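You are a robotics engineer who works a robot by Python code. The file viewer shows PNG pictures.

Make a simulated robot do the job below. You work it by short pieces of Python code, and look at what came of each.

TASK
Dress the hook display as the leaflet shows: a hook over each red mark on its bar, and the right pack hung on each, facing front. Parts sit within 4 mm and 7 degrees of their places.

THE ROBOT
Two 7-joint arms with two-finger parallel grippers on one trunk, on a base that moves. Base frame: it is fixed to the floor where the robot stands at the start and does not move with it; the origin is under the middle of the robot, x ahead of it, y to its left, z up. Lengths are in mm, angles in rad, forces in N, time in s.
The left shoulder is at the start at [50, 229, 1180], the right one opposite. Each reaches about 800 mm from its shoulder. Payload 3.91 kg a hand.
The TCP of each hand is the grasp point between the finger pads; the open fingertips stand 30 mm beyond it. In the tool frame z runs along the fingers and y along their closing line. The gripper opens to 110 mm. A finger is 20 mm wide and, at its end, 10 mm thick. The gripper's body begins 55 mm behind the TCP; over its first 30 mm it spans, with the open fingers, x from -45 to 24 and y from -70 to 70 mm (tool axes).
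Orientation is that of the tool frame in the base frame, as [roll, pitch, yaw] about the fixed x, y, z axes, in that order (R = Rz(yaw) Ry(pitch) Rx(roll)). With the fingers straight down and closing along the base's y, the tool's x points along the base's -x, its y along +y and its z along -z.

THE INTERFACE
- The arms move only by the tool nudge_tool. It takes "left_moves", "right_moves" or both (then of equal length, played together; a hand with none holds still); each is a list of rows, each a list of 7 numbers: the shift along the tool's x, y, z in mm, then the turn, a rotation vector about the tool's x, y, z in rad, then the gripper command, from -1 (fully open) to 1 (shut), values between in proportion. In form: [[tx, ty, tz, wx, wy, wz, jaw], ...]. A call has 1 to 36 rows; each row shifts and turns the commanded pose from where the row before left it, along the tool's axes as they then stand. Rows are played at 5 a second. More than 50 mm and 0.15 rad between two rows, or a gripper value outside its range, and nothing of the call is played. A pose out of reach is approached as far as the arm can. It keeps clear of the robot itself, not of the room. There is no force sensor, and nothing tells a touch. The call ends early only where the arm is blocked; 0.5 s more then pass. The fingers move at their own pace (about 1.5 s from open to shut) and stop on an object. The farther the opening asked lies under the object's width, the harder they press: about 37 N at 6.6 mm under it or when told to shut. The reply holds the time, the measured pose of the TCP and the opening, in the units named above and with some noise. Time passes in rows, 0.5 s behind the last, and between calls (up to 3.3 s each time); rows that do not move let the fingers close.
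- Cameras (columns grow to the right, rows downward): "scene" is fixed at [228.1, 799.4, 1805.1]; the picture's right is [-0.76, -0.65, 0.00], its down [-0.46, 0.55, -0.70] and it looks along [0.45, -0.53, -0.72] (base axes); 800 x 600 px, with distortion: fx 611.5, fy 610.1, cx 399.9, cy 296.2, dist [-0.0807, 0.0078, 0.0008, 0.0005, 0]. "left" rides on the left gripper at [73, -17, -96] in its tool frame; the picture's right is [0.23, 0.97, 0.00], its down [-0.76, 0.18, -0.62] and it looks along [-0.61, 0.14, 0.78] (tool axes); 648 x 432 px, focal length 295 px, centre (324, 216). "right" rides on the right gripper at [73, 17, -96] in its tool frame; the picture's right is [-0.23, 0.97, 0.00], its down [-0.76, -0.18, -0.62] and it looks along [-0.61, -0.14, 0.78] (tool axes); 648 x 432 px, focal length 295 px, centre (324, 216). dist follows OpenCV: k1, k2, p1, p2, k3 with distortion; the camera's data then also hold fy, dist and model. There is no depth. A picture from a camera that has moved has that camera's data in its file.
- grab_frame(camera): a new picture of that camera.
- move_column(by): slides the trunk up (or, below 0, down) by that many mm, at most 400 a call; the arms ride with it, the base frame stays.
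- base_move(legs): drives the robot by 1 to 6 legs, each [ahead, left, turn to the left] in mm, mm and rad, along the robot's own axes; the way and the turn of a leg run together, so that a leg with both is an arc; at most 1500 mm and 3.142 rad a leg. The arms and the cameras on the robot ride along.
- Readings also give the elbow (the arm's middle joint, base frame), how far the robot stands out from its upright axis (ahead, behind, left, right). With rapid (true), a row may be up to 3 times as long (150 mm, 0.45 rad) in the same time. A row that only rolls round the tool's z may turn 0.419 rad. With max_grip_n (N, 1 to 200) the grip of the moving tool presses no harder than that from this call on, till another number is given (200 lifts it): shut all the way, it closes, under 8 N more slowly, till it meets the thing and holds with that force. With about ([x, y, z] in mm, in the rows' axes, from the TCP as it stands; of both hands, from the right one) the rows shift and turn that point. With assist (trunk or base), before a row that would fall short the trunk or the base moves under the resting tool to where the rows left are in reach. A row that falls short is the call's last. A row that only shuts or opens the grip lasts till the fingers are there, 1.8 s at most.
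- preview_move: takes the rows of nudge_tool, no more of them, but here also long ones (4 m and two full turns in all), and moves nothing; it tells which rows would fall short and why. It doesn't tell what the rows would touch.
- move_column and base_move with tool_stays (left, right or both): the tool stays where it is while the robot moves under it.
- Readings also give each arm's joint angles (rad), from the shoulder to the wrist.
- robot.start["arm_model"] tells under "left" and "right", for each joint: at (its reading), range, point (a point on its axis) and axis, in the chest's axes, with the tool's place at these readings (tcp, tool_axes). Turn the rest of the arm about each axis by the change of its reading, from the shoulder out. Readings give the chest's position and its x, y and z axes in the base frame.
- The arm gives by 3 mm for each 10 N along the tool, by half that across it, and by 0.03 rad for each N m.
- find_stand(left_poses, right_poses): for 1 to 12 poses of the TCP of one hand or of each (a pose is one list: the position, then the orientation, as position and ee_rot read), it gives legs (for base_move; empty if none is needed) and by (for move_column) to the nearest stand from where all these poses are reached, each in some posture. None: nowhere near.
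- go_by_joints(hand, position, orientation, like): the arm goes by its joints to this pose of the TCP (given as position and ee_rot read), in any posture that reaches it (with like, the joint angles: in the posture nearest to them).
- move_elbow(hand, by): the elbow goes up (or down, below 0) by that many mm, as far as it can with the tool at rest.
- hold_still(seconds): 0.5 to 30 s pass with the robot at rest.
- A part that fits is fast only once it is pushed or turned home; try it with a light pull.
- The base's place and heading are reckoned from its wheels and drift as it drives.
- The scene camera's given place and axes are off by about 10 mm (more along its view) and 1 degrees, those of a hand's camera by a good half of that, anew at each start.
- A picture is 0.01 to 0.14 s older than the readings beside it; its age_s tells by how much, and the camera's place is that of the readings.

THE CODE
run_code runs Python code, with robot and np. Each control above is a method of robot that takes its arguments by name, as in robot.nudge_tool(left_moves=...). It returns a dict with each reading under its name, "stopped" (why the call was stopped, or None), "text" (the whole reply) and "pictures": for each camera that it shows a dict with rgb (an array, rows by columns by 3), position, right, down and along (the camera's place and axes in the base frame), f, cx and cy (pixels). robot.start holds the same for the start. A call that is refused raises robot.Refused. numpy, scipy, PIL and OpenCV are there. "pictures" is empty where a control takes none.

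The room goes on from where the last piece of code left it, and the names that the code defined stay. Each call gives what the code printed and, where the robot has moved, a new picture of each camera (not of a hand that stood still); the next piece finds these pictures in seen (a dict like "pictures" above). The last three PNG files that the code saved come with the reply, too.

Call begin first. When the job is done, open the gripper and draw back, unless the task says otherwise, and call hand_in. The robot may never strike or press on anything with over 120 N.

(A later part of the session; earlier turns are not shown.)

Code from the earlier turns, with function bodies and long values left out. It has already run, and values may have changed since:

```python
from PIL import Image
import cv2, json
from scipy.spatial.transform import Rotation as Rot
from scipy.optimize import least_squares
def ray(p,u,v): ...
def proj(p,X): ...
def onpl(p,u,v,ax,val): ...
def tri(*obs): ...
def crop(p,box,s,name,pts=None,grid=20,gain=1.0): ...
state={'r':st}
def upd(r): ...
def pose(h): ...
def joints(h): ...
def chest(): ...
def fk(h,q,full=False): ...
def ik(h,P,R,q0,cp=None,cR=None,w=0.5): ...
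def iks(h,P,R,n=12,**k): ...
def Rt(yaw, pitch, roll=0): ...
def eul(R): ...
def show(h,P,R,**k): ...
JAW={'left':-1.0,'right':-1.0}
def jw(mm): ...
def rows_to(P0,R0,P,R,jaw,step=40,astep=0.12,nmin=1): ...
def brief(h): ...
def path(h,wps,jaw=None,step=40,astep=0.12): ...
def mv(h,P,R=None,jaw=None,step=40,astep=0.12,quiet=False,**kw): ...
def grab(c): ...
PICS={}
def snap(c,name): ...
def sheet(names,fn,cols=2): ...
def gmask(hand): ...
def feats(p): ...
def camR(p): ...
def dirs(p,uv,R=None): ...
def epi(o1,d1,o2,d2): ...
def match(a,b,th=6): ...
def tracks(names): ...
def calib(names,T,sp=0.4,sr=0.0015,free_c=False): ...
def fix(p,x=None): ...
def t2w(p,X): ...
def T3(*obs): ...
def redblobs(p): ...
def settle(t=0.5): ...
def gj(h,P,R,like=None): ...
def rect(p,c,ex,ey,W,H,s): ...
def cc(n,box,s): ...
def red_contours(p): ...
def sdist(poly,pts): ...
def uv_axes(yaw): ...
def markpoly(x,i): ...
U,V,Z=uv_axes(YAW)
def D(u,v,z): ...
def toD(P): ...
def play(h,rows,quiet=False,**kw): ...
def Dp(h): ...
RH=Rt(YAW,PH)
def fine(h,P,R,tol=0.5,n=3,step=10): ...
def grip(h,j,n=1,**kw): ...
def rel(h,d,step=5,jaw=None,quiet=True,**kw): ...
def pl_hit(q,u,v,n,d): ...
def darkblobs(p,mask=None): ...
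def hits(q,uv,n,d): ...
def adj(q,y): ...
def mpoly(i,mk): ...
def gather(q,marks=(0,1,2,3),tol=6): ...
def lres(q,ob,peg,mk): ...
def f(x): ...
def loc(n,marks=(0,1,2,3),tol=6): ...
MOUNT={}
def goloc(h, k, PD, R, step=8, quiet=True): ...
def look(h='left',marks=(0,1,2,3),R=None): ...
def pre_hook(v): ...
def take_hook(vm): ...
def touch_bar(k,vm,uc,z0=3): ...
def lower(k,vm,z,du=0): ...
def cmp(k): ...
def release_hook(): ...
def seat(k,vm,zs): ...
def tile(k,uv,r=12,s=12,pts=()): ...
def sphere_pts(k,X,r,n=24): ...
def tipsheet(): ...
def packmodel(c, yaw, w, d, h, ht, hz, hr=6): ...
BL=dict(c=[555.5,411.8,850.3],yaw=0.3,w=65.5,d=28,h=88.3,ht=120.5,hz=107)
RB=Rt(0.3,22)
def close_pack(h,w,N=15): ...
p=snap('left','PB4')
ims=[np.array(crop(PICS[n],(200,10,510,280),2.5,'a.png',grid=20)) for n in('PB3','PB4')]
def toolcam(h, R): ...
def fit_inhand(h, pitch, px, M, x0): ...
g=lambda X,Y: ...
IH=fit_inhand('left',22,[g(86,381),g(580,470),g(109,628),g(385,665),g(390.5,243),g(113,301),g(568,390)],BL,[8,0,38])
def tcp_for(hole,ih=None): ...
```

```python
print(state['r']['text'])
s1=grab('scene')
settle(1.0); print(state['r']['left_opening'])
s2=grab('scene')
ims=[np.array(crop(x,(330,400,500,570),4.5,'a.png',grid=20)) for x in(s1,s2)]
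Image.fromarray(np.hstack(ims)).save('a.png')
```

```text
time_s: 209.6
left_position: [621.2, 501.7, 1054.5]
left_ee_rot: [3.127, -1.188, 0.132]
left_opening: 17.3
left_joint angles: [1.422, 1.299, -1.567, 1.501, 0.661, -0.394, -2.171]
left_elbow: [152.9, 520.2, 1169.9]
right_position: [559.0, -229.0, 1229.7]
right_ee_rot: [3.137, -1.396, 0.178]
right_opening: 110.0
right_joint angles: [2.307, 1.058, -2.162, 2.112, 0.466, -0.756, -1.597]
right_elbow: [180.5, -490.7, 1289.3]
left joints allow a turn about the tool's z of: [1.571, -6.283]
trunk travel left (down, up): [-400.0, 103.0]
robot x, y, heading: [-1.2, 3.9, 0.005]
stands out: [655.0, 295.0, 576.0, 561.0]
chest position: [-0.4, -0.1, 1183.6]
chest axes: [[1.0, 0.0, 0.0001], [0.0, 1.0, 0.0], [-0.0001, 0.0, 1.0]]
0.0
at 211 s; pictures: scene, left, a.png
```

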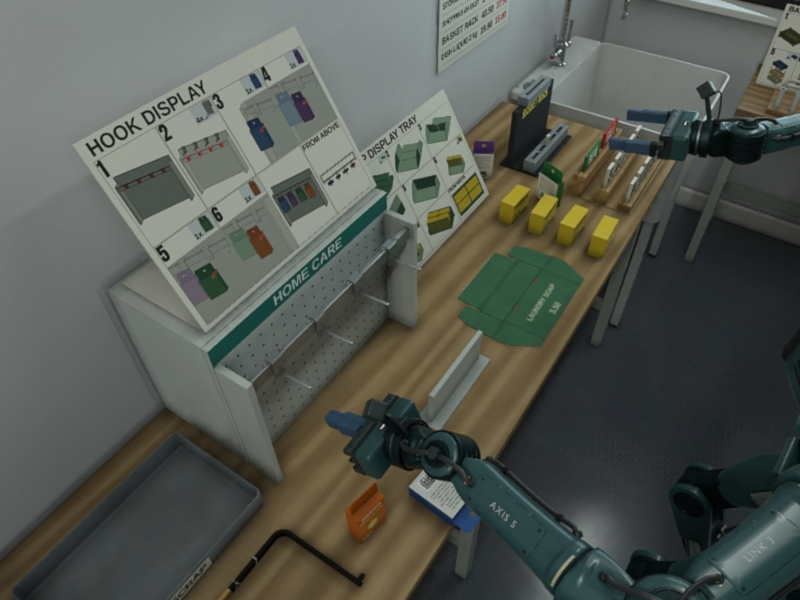

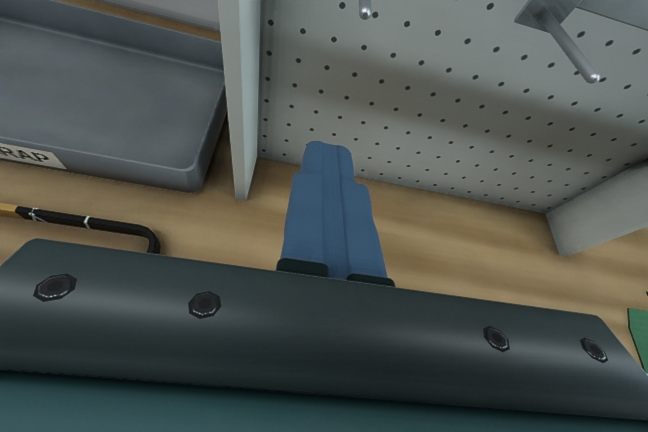

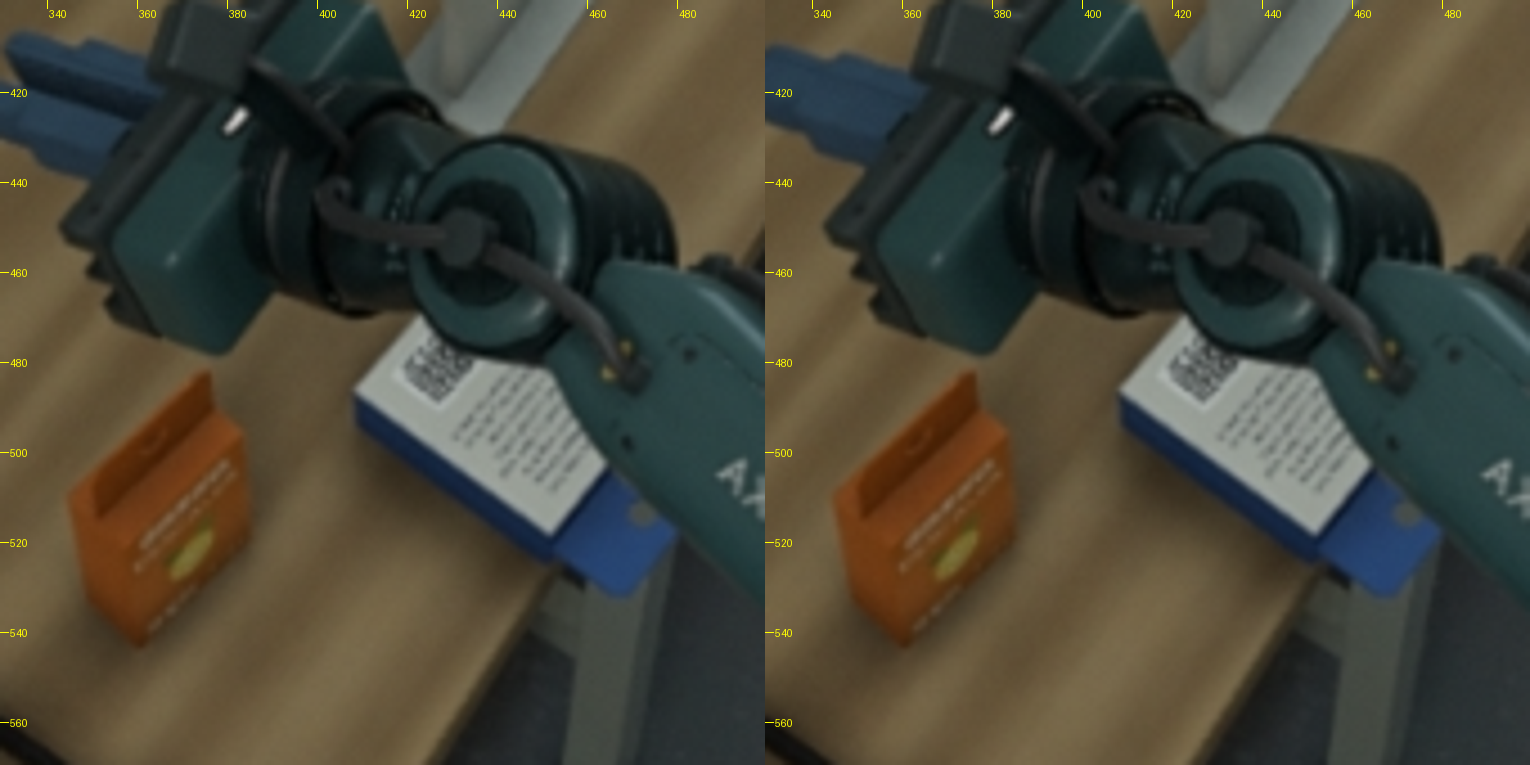

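```python
play('left',[[0,0,0,0,0,0,-1.0]],max_grip_n=200)
play('left',path('left',[([540,460,1070],Rt(3,30)),([450,430,1000],Rt(0,40))],step=20))
settle(); p=snap('left','F1')
mv('left',[440,370,970],Rt(10,30),step=20)
settle(); p2=snap('left','F2')
crop(p,(150,40,490,290),4,'a.png');crop(p2,(100,40,440,290),4,'b.png')
```

```text
t 212.8 left P [ 621.4  501.6 1054.6] z [0.921, 0.108, -0.373] y [0.118, -0.993, 0.005] open 109.9 q [1.42, 1.3, -1.57, 1.5, 0.66, -0.39, -2.17] elb [152.9, 520.2, 1169.9] chest [-0.3, -0.1, 1183.6]
t 215.5 left P [450.1 430.6 999.8] z [0.768, 0.001, -0.64] y [0.002, -1.0, 0.001] open 109.9 q [1.39, 1.7, -1.61, 2.14, 0.88, -0.64, -2.34] elb [30.8, 538.8, 1179.5] chest [-0.9, 0.2, 1179.2]
t 217.2 left P [438.4 369.4 970.4] z [0.853, 0.156, -0.498] y [0.176, -0.984, -0.007] open 109.9 q [1.3, 1.54, -1.77, 2.33, 0.07, -0.95, -1.53] elb [75.0, 538.6, 1169.3] chest [-0.9, 0.2, 1179.2]
at 218 s; pictures: scene, left, a.png, b.png
```

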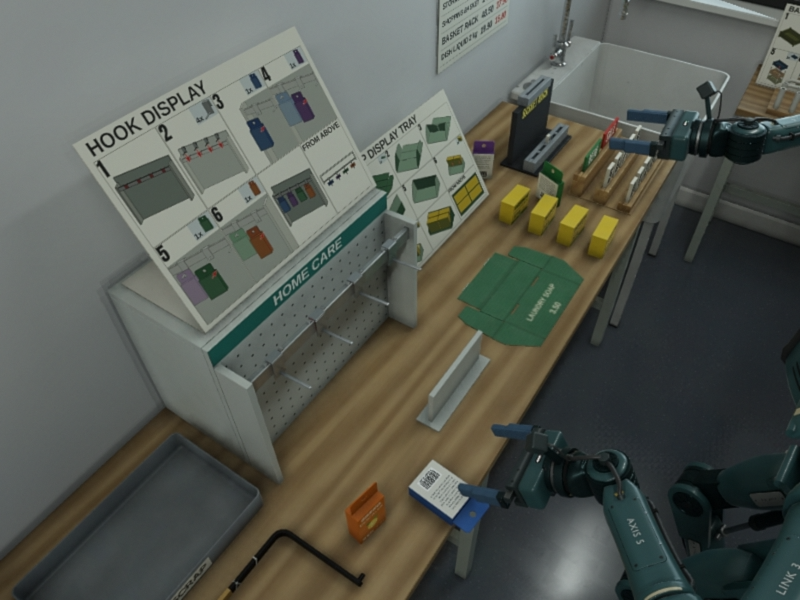

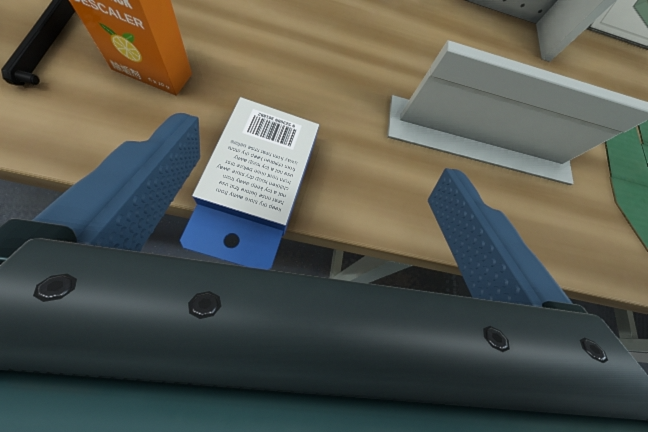

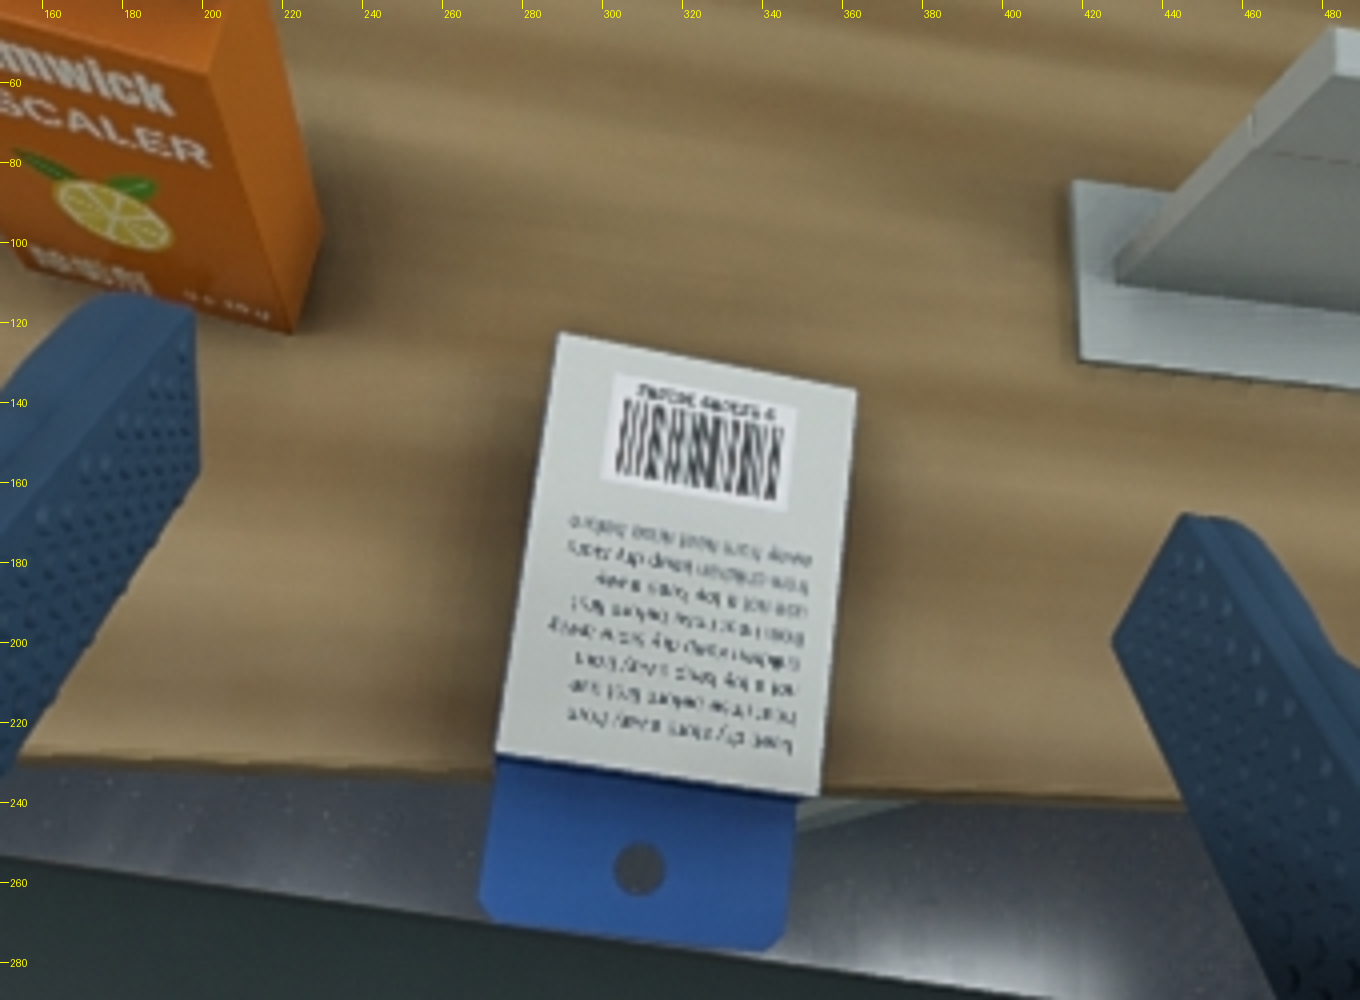

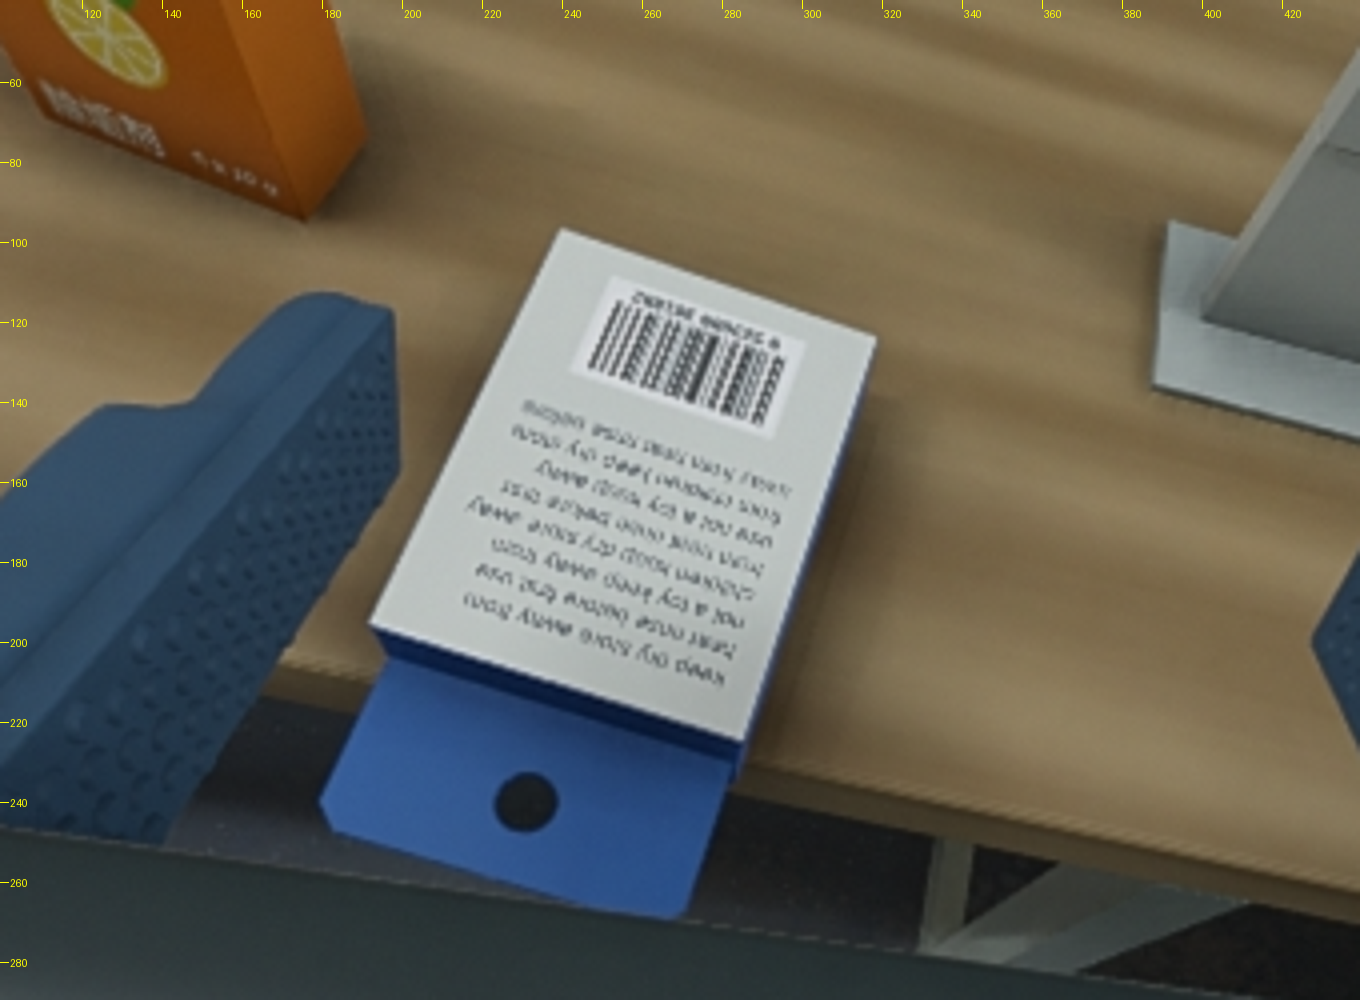

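```python
a=cc('F1',(150,40),4);b=cc('F2',(100,40),4)
FP=[]
for nm,p1,p2 in (('farL',(559,331),(561,228)),('farR',(857,390),(877,339)),('nearR',(819,796),(743,741)),('nearL',(496,751),(369,622)),('hole',(639,869),(526,802))):
    X,e=T3(a(*p1),b(*p2));FP.append(X);print(nm,X,e)
FP=np.array(FP)
ax=(FP[0]+FP[1]-FP[2]-FP[3])/2;print('len',np.linalg.norm(ax),'yaw',np.degrees(np.arctan2(ax[1],ax[0])),'w',np.linalg.norm(FP[0]-FP[1]),np.linalg.norm(FP[2]-FP[3]))
print('edge',[onpl(fix('F1'),*a(*pt)[1:],2,850) for pt in ((100,757),(1150,802))],[onpl(fix('F2'),*b(*pt)[1:],2,850) for pt in ((290,660),(1300,880))])
print('orange',T3(a(291,333),b(304,220)),T3(a(322,222),b(367,135)))
for P,R in (([468,412,868],Rt(0,8)),([480,412,1000],Rt(0,50)),([600,420,930],Rt(0,98)),([560,420,930],Rt(0,98))):
    print(P);show('left',P,R)
```

```text
farL [541.4 451.3 878.4] [0.6 0.6]
farR [542.9 386.7 877.8] [0.5 0.5]
nearR [454.2 384.6 878.5] [0.6 0.6]
nearL [452.7 449.1 879.1] [0.4 0.4]
hole [435.4 416.7 865.3] [0.4 0.4]
len 88.71101719208114 yaw 1.3986306443021255 w 64.64462660150977 64.56102595272279
edge [array([442.8, 528.1, 850. ]), array([470. , 296.1, 850. ])] [array([449.7, 470. , 850. ]), array([473. , 269.4, 850. ])]
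orange (array([541.1, 509.6, 852.2]), array([0.6, 0.6])) (array([569.7, 509.1, 850.1]), array([1.1, 1.1]))
[468, 412, 868]
left [-0.36, 0.8, -0.01, 1.8, 1.99, 0.19, 1.93] marg 0.71 elbow [ -8.8 450.6 969.2] wrist [279.8 412.  894.4]
left [-0.36, 0.85, -0.06, 1.8, -1.21, -0.24, -1.12] marg 0.71 elbow [ -4.2 461.4 979.9] wrist [279.9 412.  894.5]
left [0.07, 1.28, -0.84, 1.8, -1.19, -0.7, -0.72] marg 0.71 elbow [  69.2  522.3 1078.5] wrist [279.9 412.  894.5]
left [0.4, 1.34, -1.25, 1.8, 1.99, 0.8, 2.48] marg 0.52 elbow [  90.5  526.2 1098.2] wrist [279.8 412.  894.4]
left [-0.17, 0.1, 0.52, 1.8, -1.91, 0.55, -1.06] marg 0.51 elbow [ 15.  271.1 873.3] wrist [279.8 412.  894.5]
left [1.06, -0.34, 2.01, 1.8, 0.48, -1.65, 1.14] marg 0.06 elbow [ 305.2  142.8 1026. ] wrist [279.8 412.  894.4]
[480, 412, 1000]
left [1.01, 1.51, -1.1, 2.01, 1.1, -0.91, -2.49] marg 0.50 elbow [  85.4  537.4 1167.1] wrist [ 357.9  412.  1145.5]
left [-0.4, 1.85, 0.12, 2.01, -1.99, 0.63, 0.84] marg 0.50 elbow [ 101.   526.7 1251.8] wrist [ 357.9  412.  1145.5]
left [0.44, 1.46, -0.49, 2.01, -2.06, 0.97, 0.61] marg 0.50 elbow [  84.   536.1 1146.6] wrist [ 357.9  412.  1145.5]
left [0.49, 1.47, -0.54, 2.01, 1.09, -0.96, -2.53] marg 0.48 elbow [  84.1  536.4 1149.8] wrist [ 357.9  412.  1145.5]
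left [0.23, 1.36, -0.21, 2.01, 1.05, -1.06, -2.59] marg 0.41 elbow [  83.4  531.7 1117.6] wrist [ 357.8  412.  1145.5]
left [2.17, -0.18, 2.31, 2.01, -1.09, -0.96, 1.12] marg 0.22 elbow [ 311.4  187.8 1340.6] wrist [ 357.9  412.  1145.5]
left [0.49, 0.14, 0.55, 2.01, 0.24, -1.9, 2.7] marg 0.11 elbow [208.7 283.5 918.3] wrist [ 357.8  412.  1145.5]
left [-0.49, 2.52, -0.28, 2.01, 2.84, 0.14, 2.77] marg 0.02 elbow [ 182.5  414.5 1389.8] wrist [ 357.8  412.  1145.5]
[600, 420, 930]
left [1.44, 0.22, 1.33, 0.2, -1.33, -1.63, 2.72] marg 0.17 elbow [ 345.4  316.1 1145.1] wrist [ 626.3  420.  1118.2]
left [1.36, 0.31, 0.13, 0.2, -0.11, -1.7, 2.81] marg 0.16 elbow [ 341.7  325.2 1137.7] wrist [ 626.4  420.  1118.1]
left [1.47, 0.41, -1.56, 0.2, -1.58, 1.6, -0.22] marg 0.16 elbow [ 339.3  335.7 1148.5] wrist [ 626.4  420.  1118.2]
left [1.47, 0.22, 1.57, 0.2, 1.56, 1.6, -0.42] marg 0.16 elbow [ 345.6  316.7 1147.9] wrist [ 626.4  420.  1118.2]
left [1.46, 0.42, -1.5, 0.2, 1.49, -1.61, 2.93] marg 0.08 elbow [ 339.1  336.1 1147.8] wrist [ 626.4  420.  1118.2]
[560, 420, 930]
left [1.46, 0.75, -1.56, 0.84, -1.57, 1.6, 0.09] marg 0.41 elbow [ 287.7  426.3 1151.6] wrist [ 586.5  420.  1118.1]
left [1.59, -0.05, 1.88, 0.84, 1.25, 1.46, -0.74] marg 0.35 elbow [ 359.8  231.8 1178.4] wrist [ 586.5  420.  1118.1]
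left [1.49, -0.07, 1.64, 0.84, -1.65, -1.56, 2.38] marg 0.33 elbow [ 358.6  226.6 1151.7] wrist [ 586.4  420.  1118.2]
left [1.03, 0.45, -0.18, 0.84, 0.37, -2.0, 2.95] marg 0.01 elbow [ 299.7  360.  1050.3] wrist [ 586.4  420.  1118.2]
at 218 s; pictures: none, as the robot has not moved
```

```python
RF=Rt(1.4,8); uF,vF,_=uv_axes(1.4)
cF=FP[:4].mean(0); cF[2]=868.5
GF=cF-uF*30     # TCP at grasp
print(GF)
play('left',path('left',[([400,412,950],Rt(1.4,18)),(GF-uF*80+Z*14,RF)],jaw=jw(96),step=20))
settle(); p=snap('left','F3')
crop(p,(150,20,510,290),4,'a.png',pts=proj(fix(p),FP))
def preview(h,rows):
    r=robot.preview_move(**{h+'_moves':rows}); print(r['text']); return r
rows=path('left',[(GF,RF),(GF+Z*100,RF),([520,416,1000],Rt(1.4,55)),([535,418,980],Rt(1.4,98)),([535,418,925],Rt(1.4,98))],step=45,astep=0.14)
print(len(rows)); preview('left',rows)
```

```text
[467.8 417.2 868.5]
t 219.7 left P [390.8 414.9 881.6] z [0.99, 0.028, -0.139] y [0.029, -1.0, 0.006] open 96.0 q [1.06, 1.5, -2.14, 2.02, -1.18, -1.06, -0.59] elb [76.6, 537.4, 1149.0] chest [-0.8, 0.2, 1179.2]
19
every row is in reach
at 220 s; pictures: scene, left, a.png
```

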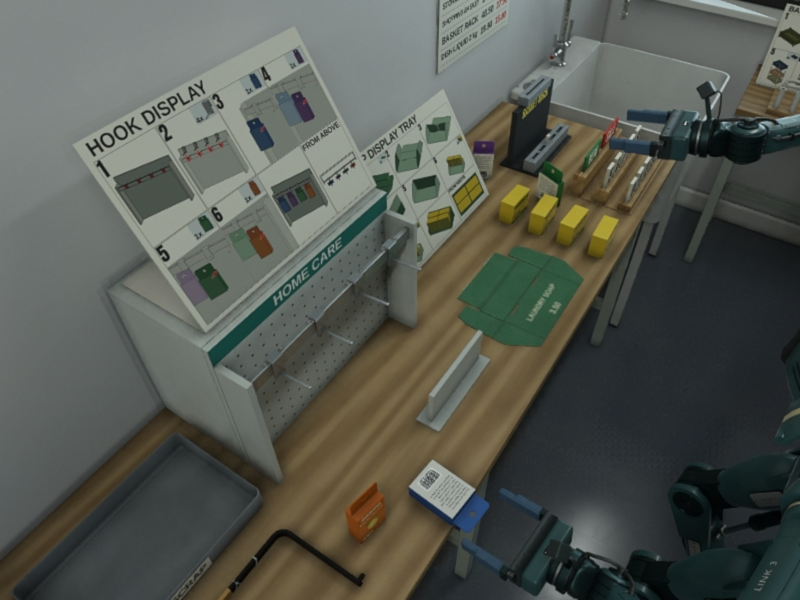

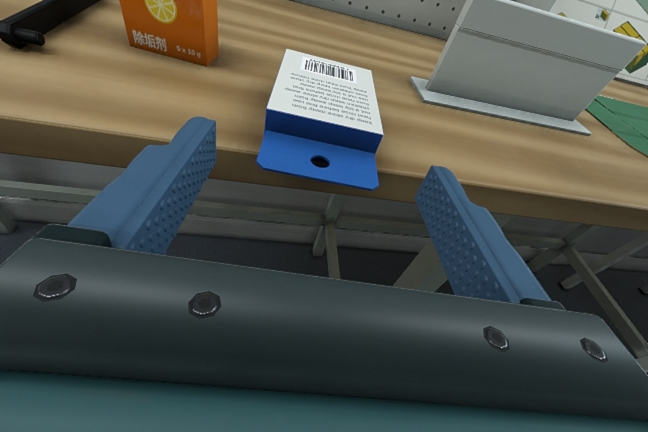

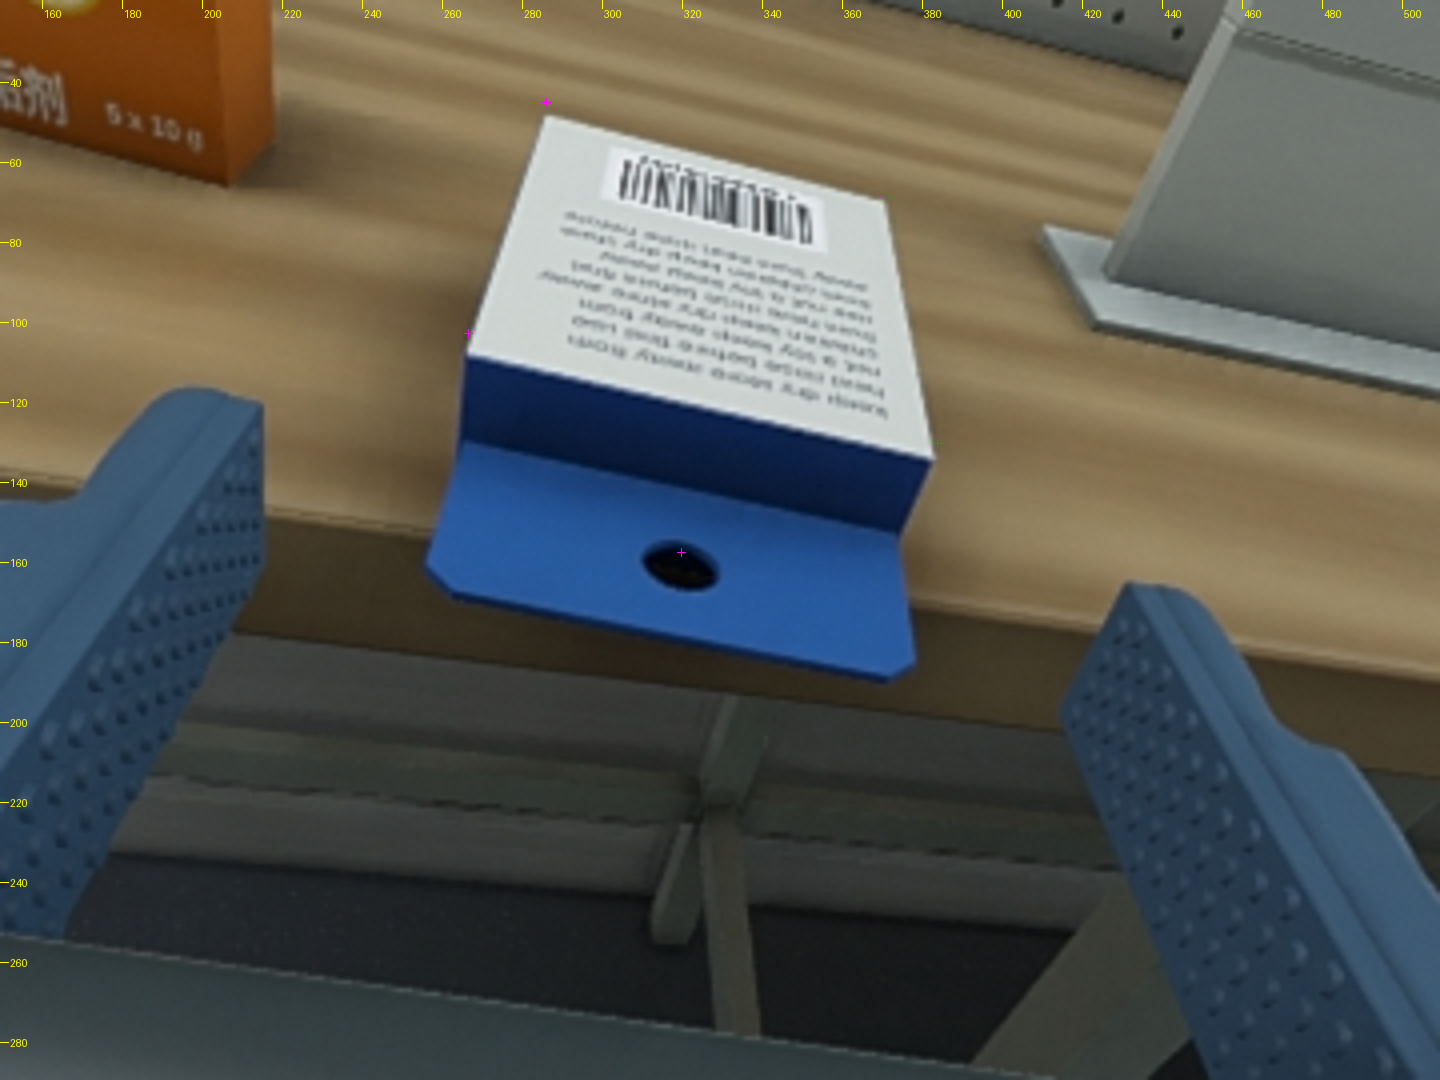

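```python
mv('left',GF-uF*45+Z*2,RF,step=10,quiet=True)
mv('left',GF-uF*1.5-Z*0.5,RF,step=6)
p=snap('left','F4')
crop(p,(150,20,510,290),4,'a.png',pts=proj(fix(p),FP))
```

```text
t 223.3 left P [465.7 416.6 868.1] z [0.989, 0.018, -0.145] y [0.017, -1.0, -0.003] open 96.0 q [1.09, 1.33, -2.05, 1.82, -1.07, -0.95, -0.58] elb [126.2, 525.6, 1128.0] chest [-0.7, 0.2, 1179.2]
at 223 s; pictures: scene, left, a.png
```

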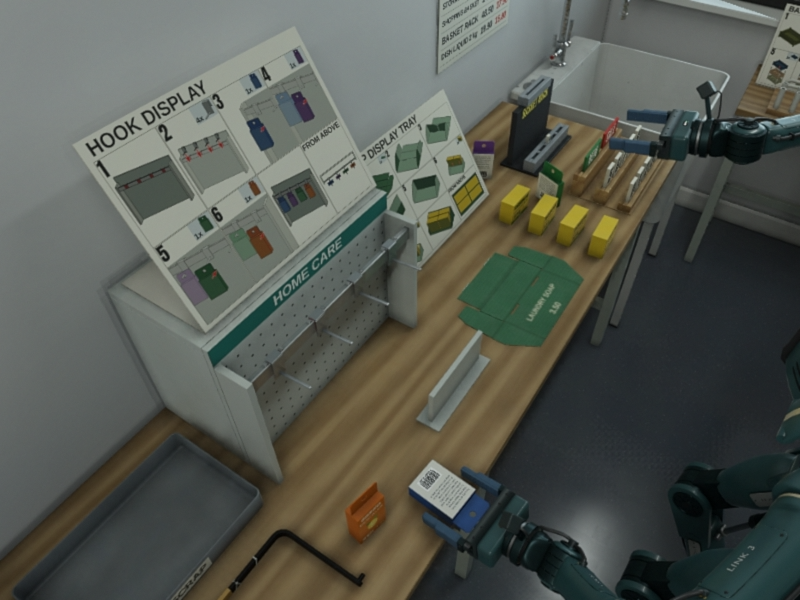

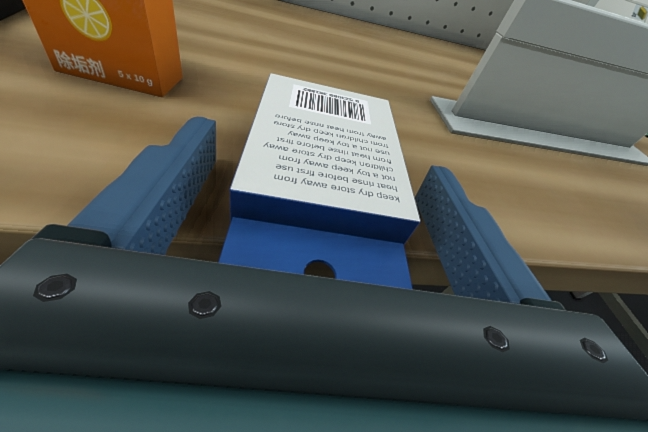

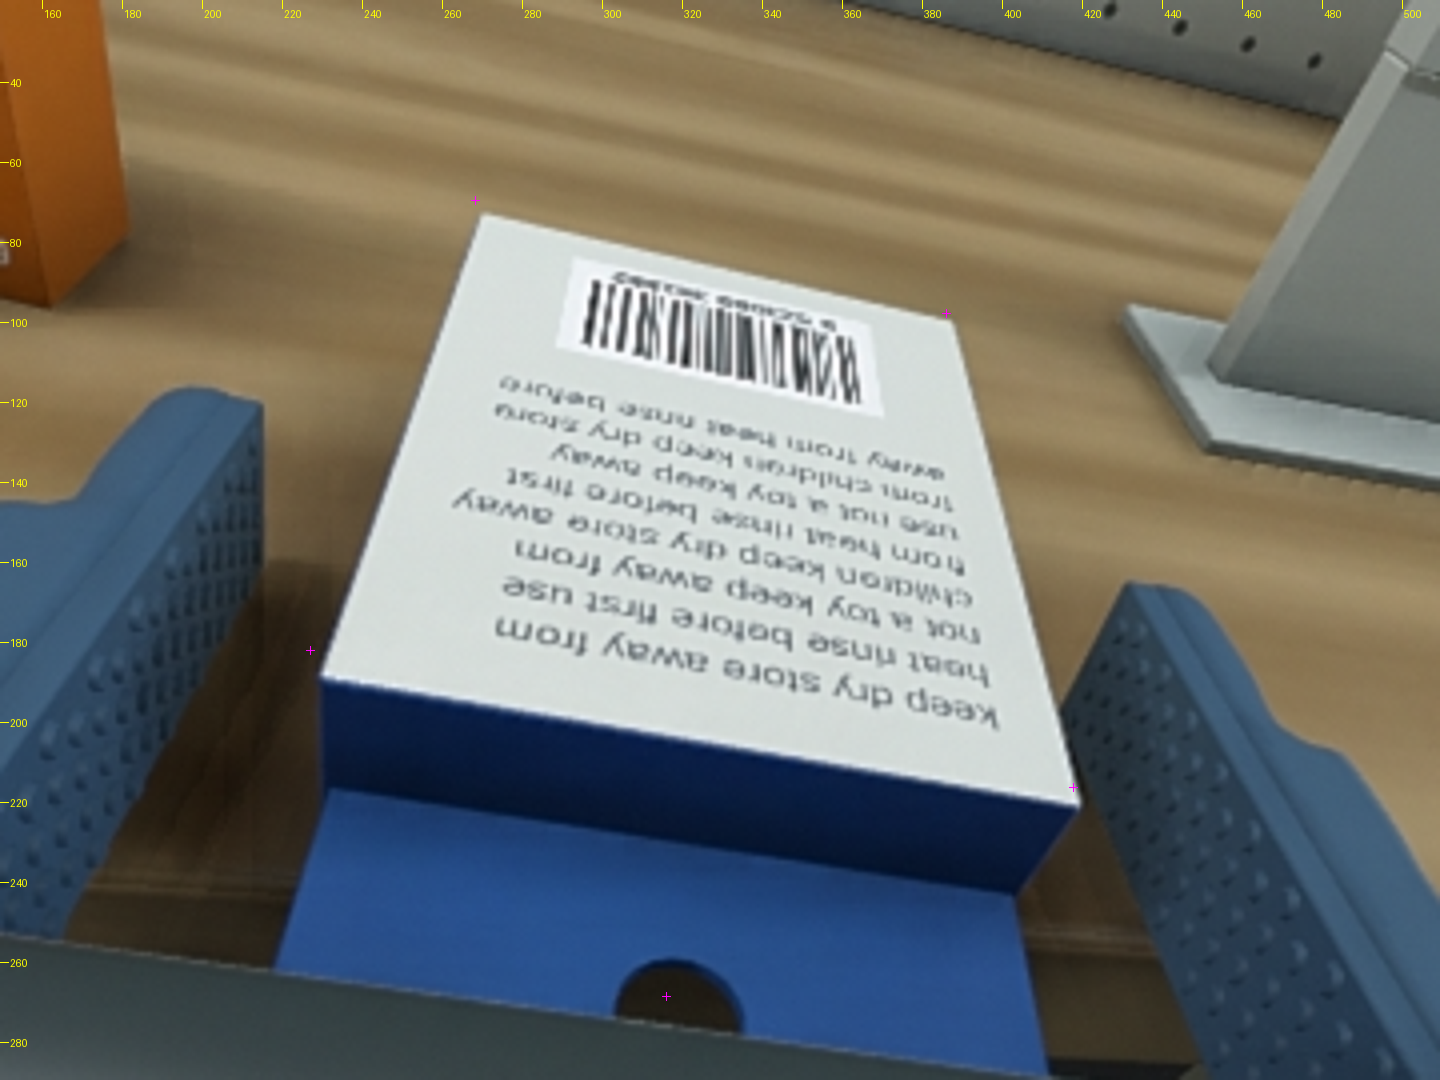

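```python
def close_pack(h,w):
    w0=state['r'][h+'_opening']
    ws=list(np.arange(w0-4,w+1,-4))+[w+1,w-3,w-7]
    play(h,[[0,0,0,0,0,0,jw(x)] for x in ws]+[[0,0,0,0,0,0,1.0]]*3)
close_pack('left',65)
snap('left','F5')
rel('left',[0,0,10],step=3); snap('left','F6')
settle(4.0); snap('left','F7'); print(state['r']['left_opening'])
ims=[np.array(crop(PICS[n],(200,50,460,290),2,'a.png',grid=20)) for n in('F5','F6','F7')]
Image.fromarray(np.hstack(ims)).save('a.png')
```

```text
t 226.7 left P [465.7 416.3 868.3] z [0.989, 0.016, -0.145] y [0.015, -1.0, -0.002] open 63.2 q [1.09, 1.33, -2.05, 1.82, -1.07, -0.95, -0.58] elb [126.2, 525.6, 1128.0] chest [-0.8, 0.2, 1179.2]
rel [0, 0, 10] -> [-284.7  -64.3 -240.7] open 63.2
63.2
at 232 s; pictures: scene, left, a.png
```

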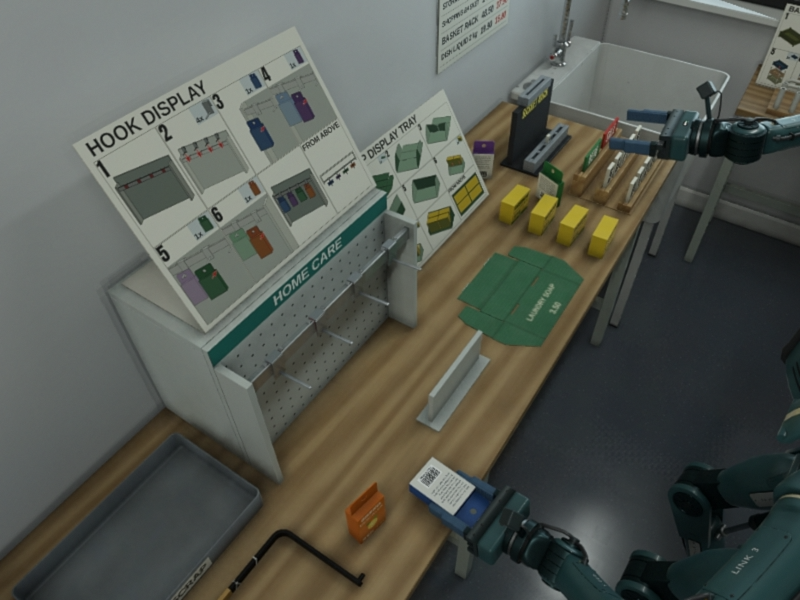

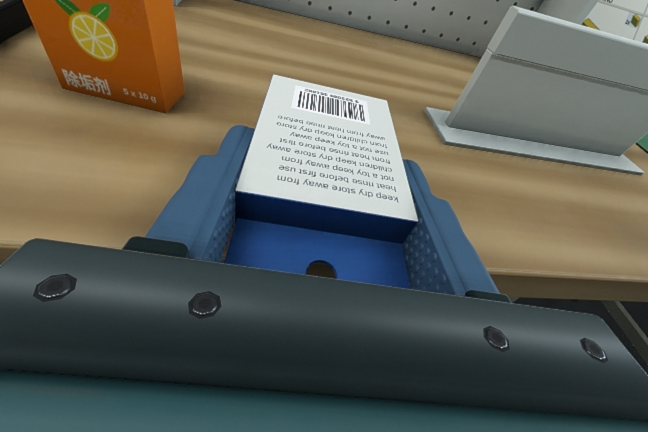

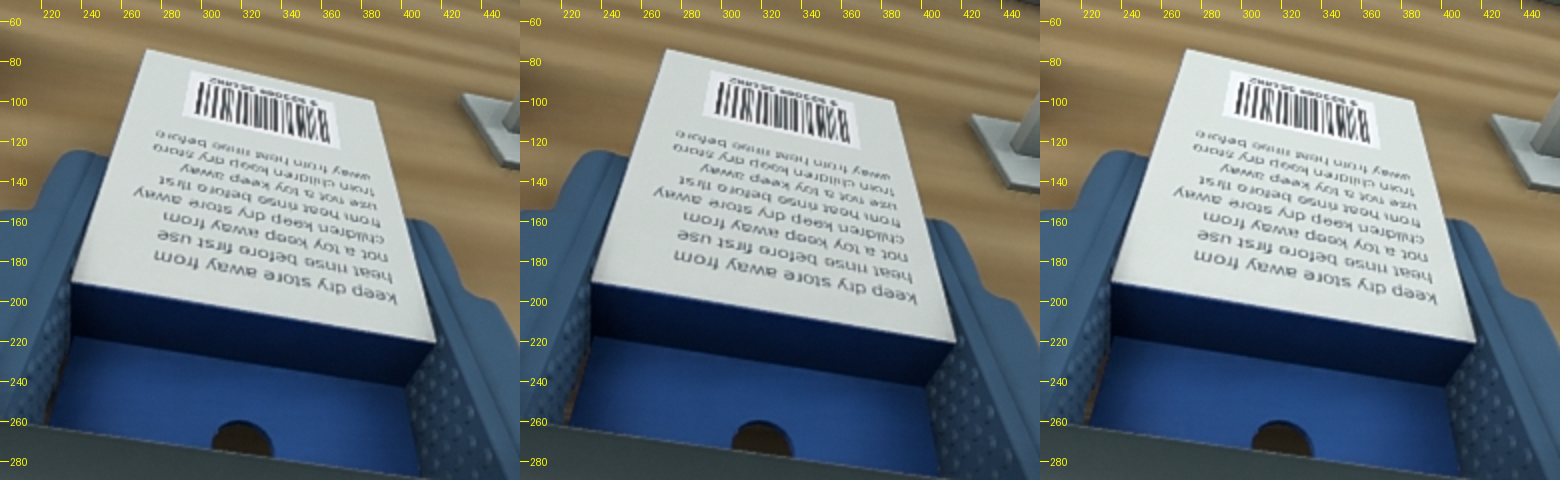

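```python
def tipway(th,B,yaw=1.2):
    Rr=Rot.from_euler('z',yaw,degrees=True).as_matrix()@Rot.from_euler('y',th,degrees=True).as_matrix()
    return np.array(B)-Rr@np.array([76,0,-4.8]), Rt(yaw,8.3+th)
wps=[tipway(th,[545,418,850+14*np.cos(np.radians(th))+15]) for th in range(10,91,10)]
rows=path('left',wps,step=12,astep=0.07);print(len(rows));preview('left',rows)
play('left',rows[:14]); snap('left','F8')
```

```text
27
every row is in reach
t 235.1 left P [493.8 415.4 934.5] z [0.577, 0.015, -0.817] y [0.024, -1.0, -0.001] open 63.2 q [1.6, 1.39, -1.92, 1.87, 1.06, -0.77, -2.4] elb [120.2, 531.5, 1177.9] chest [0.4, -0.5, 1183.3]
at 235 s; pictures: scene, left
```

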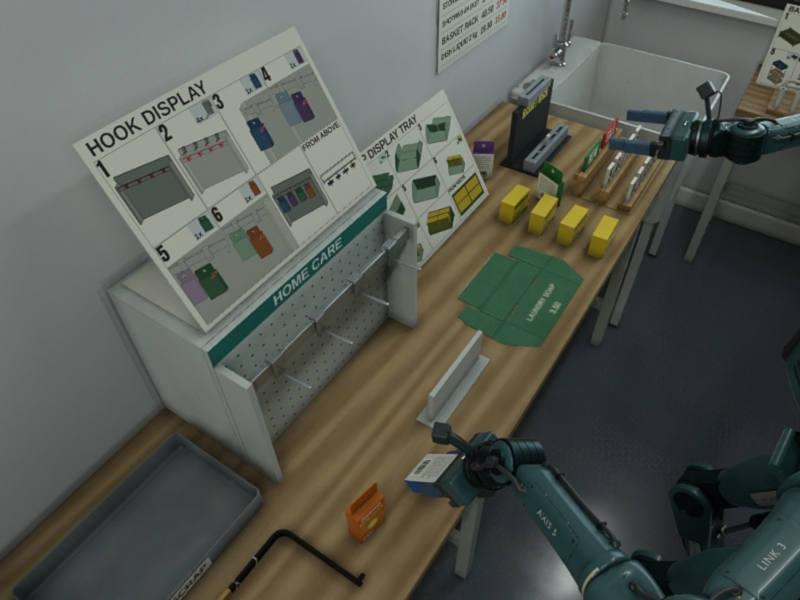

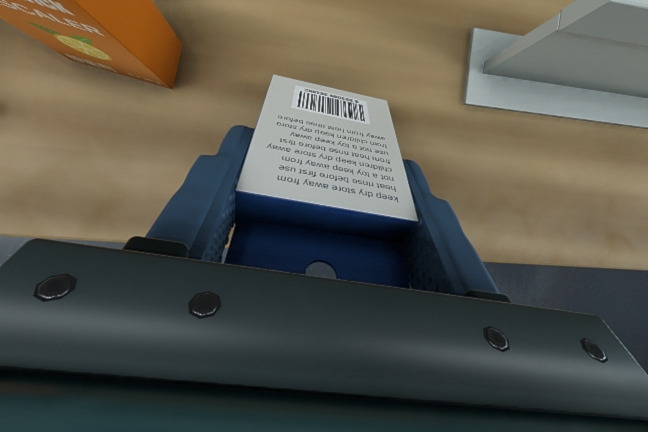

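```python
rows=path('left',wps[4:],step=12,astep=0.07);preview('left',rows)
play('left',rows); settle(); p=snap('left','F9')
crop(p,(150,20,510,290),4,'a.png')
```

```text
every row is in reach
t 238.1 left P [551.8 418.1 939.1] z [-0.149, -0.006, -0.989] y [0.022, -1.0, 0.003] open 63.2 q [1.59, 0.78, -1.87, 0.91, 1.78, -1.51, -3.01] elb [284.1, 435.0, 1184.5] chest [-0.9, 0.0, 1186.8]
at 239 s; pictures: scene, left, a.png
```

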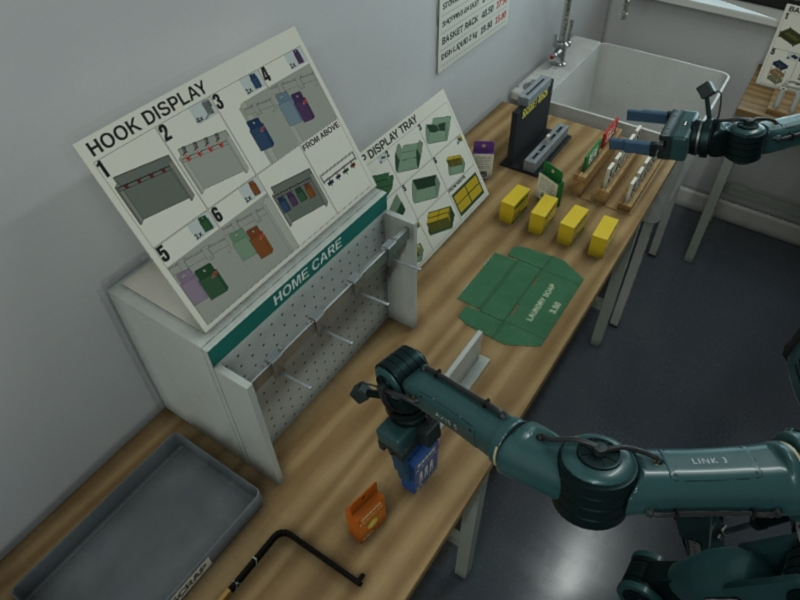

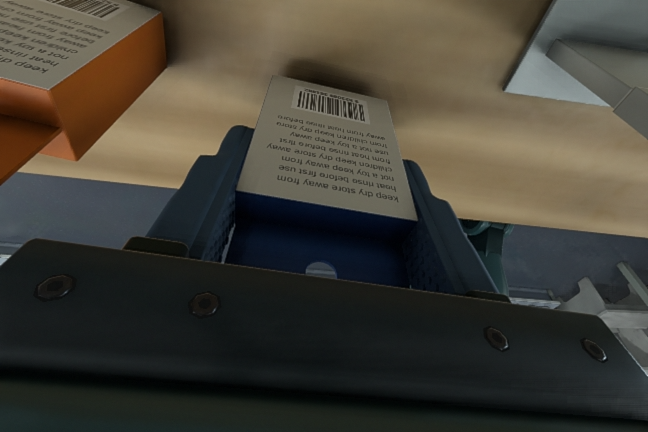

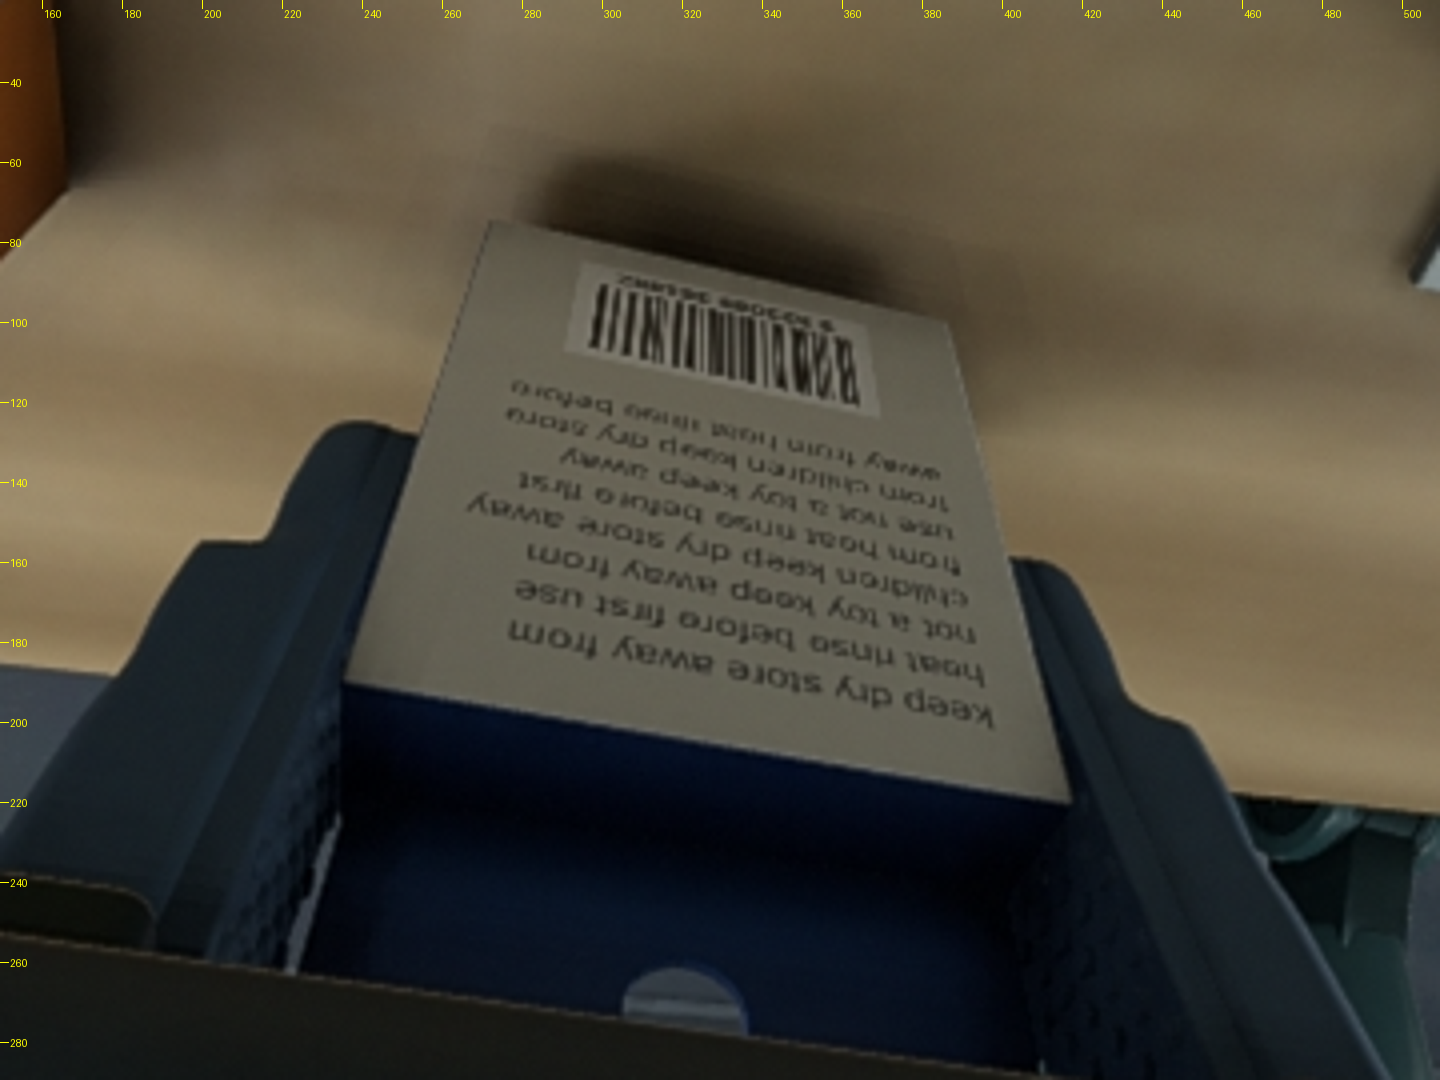

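```python
def relw(h,d,step=5,jaw=None):
    P,R=pose(h); r=play(h,rows_to(P,R,P+np.array(d,float),R,JAW[h] if jaw is None else jaw,step),True)
    print('relw',d,'->',pose(h)[0],'open',r[h+'_opening'],'q7',joints(h)[6]); return r
def bgshift(a,b,box):
    x0,y0,x1,y1=box
    A,B=[cv2.GaussianBlur(cv2.cvtColor(x['rgb'],cv2.COLOR_RGB2GRAY).astype(np.float32),(0,0),1.0) for x in(a,b)]
    t=A[y0:y1,x0:x1];m=12
    r=cv2.matchTemplate(B[max(y0-m,0):y1+m,max(x0-m,0):x1+m],t,cv2.TM_CCOEFF_NORMED);iy,ix=np.unravel_index(r.argmax(),r.shape)
    def sub(v,i): return i+0.5*(v[i-1]-v[i+1])/(v[i-1]-2*v[i]+v[i+1]) if 0<i<len(v)-1 else i
    return np.round([sub(r[iy],ix)-(x0-max(x0-m,0)),sub(r[:,ix],iy)-(y0-max(y0-m,0))],2).tolist()
relw('left',[0,0,-9],step=2); prev=grab('left')
for i in range(4):
    relw('left',[0,0,-1.5],step=1); cur=grab('left'); print('  bg',bgshift(prev,cur,(40,50,130,190)),'pack',bgshift(prev,cur,(290,80,370,130))); prev=cur
crop(cur,(150,20,510,290),3,'a.png')
```

```text
relw [0, 0, -9] -> [551.2 417.8 931.2] open 63.2 q7 -3.014
relw [0, 0, -1.5] -> [551.  419.3 929. ] open 63.2 q7 -3.014
  bg [-2.1, 1.58] pack [-0.04, 0.2]
relw [0, 0, -1.5] -> [550.9 418.2 928.5] open 63.2 q7 -3.011
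  bg [-0.99, 1.13] pack [-0.01, 0.07]
relw [0, 0, -1.5] -> [551.  418.2 928.5] open 63.2 q7 -3.012
  bg [-0.13, 0.05] pack [-0.01, 0.06]
relw [0, 0, -1.5] -> [551.  418.3 928.3] open 63.2 q7 -3.016
  bg [-0.46, 0.54] pack [-0.0, 0.02]
at 242 s; pictures: scene, left, a.png
```

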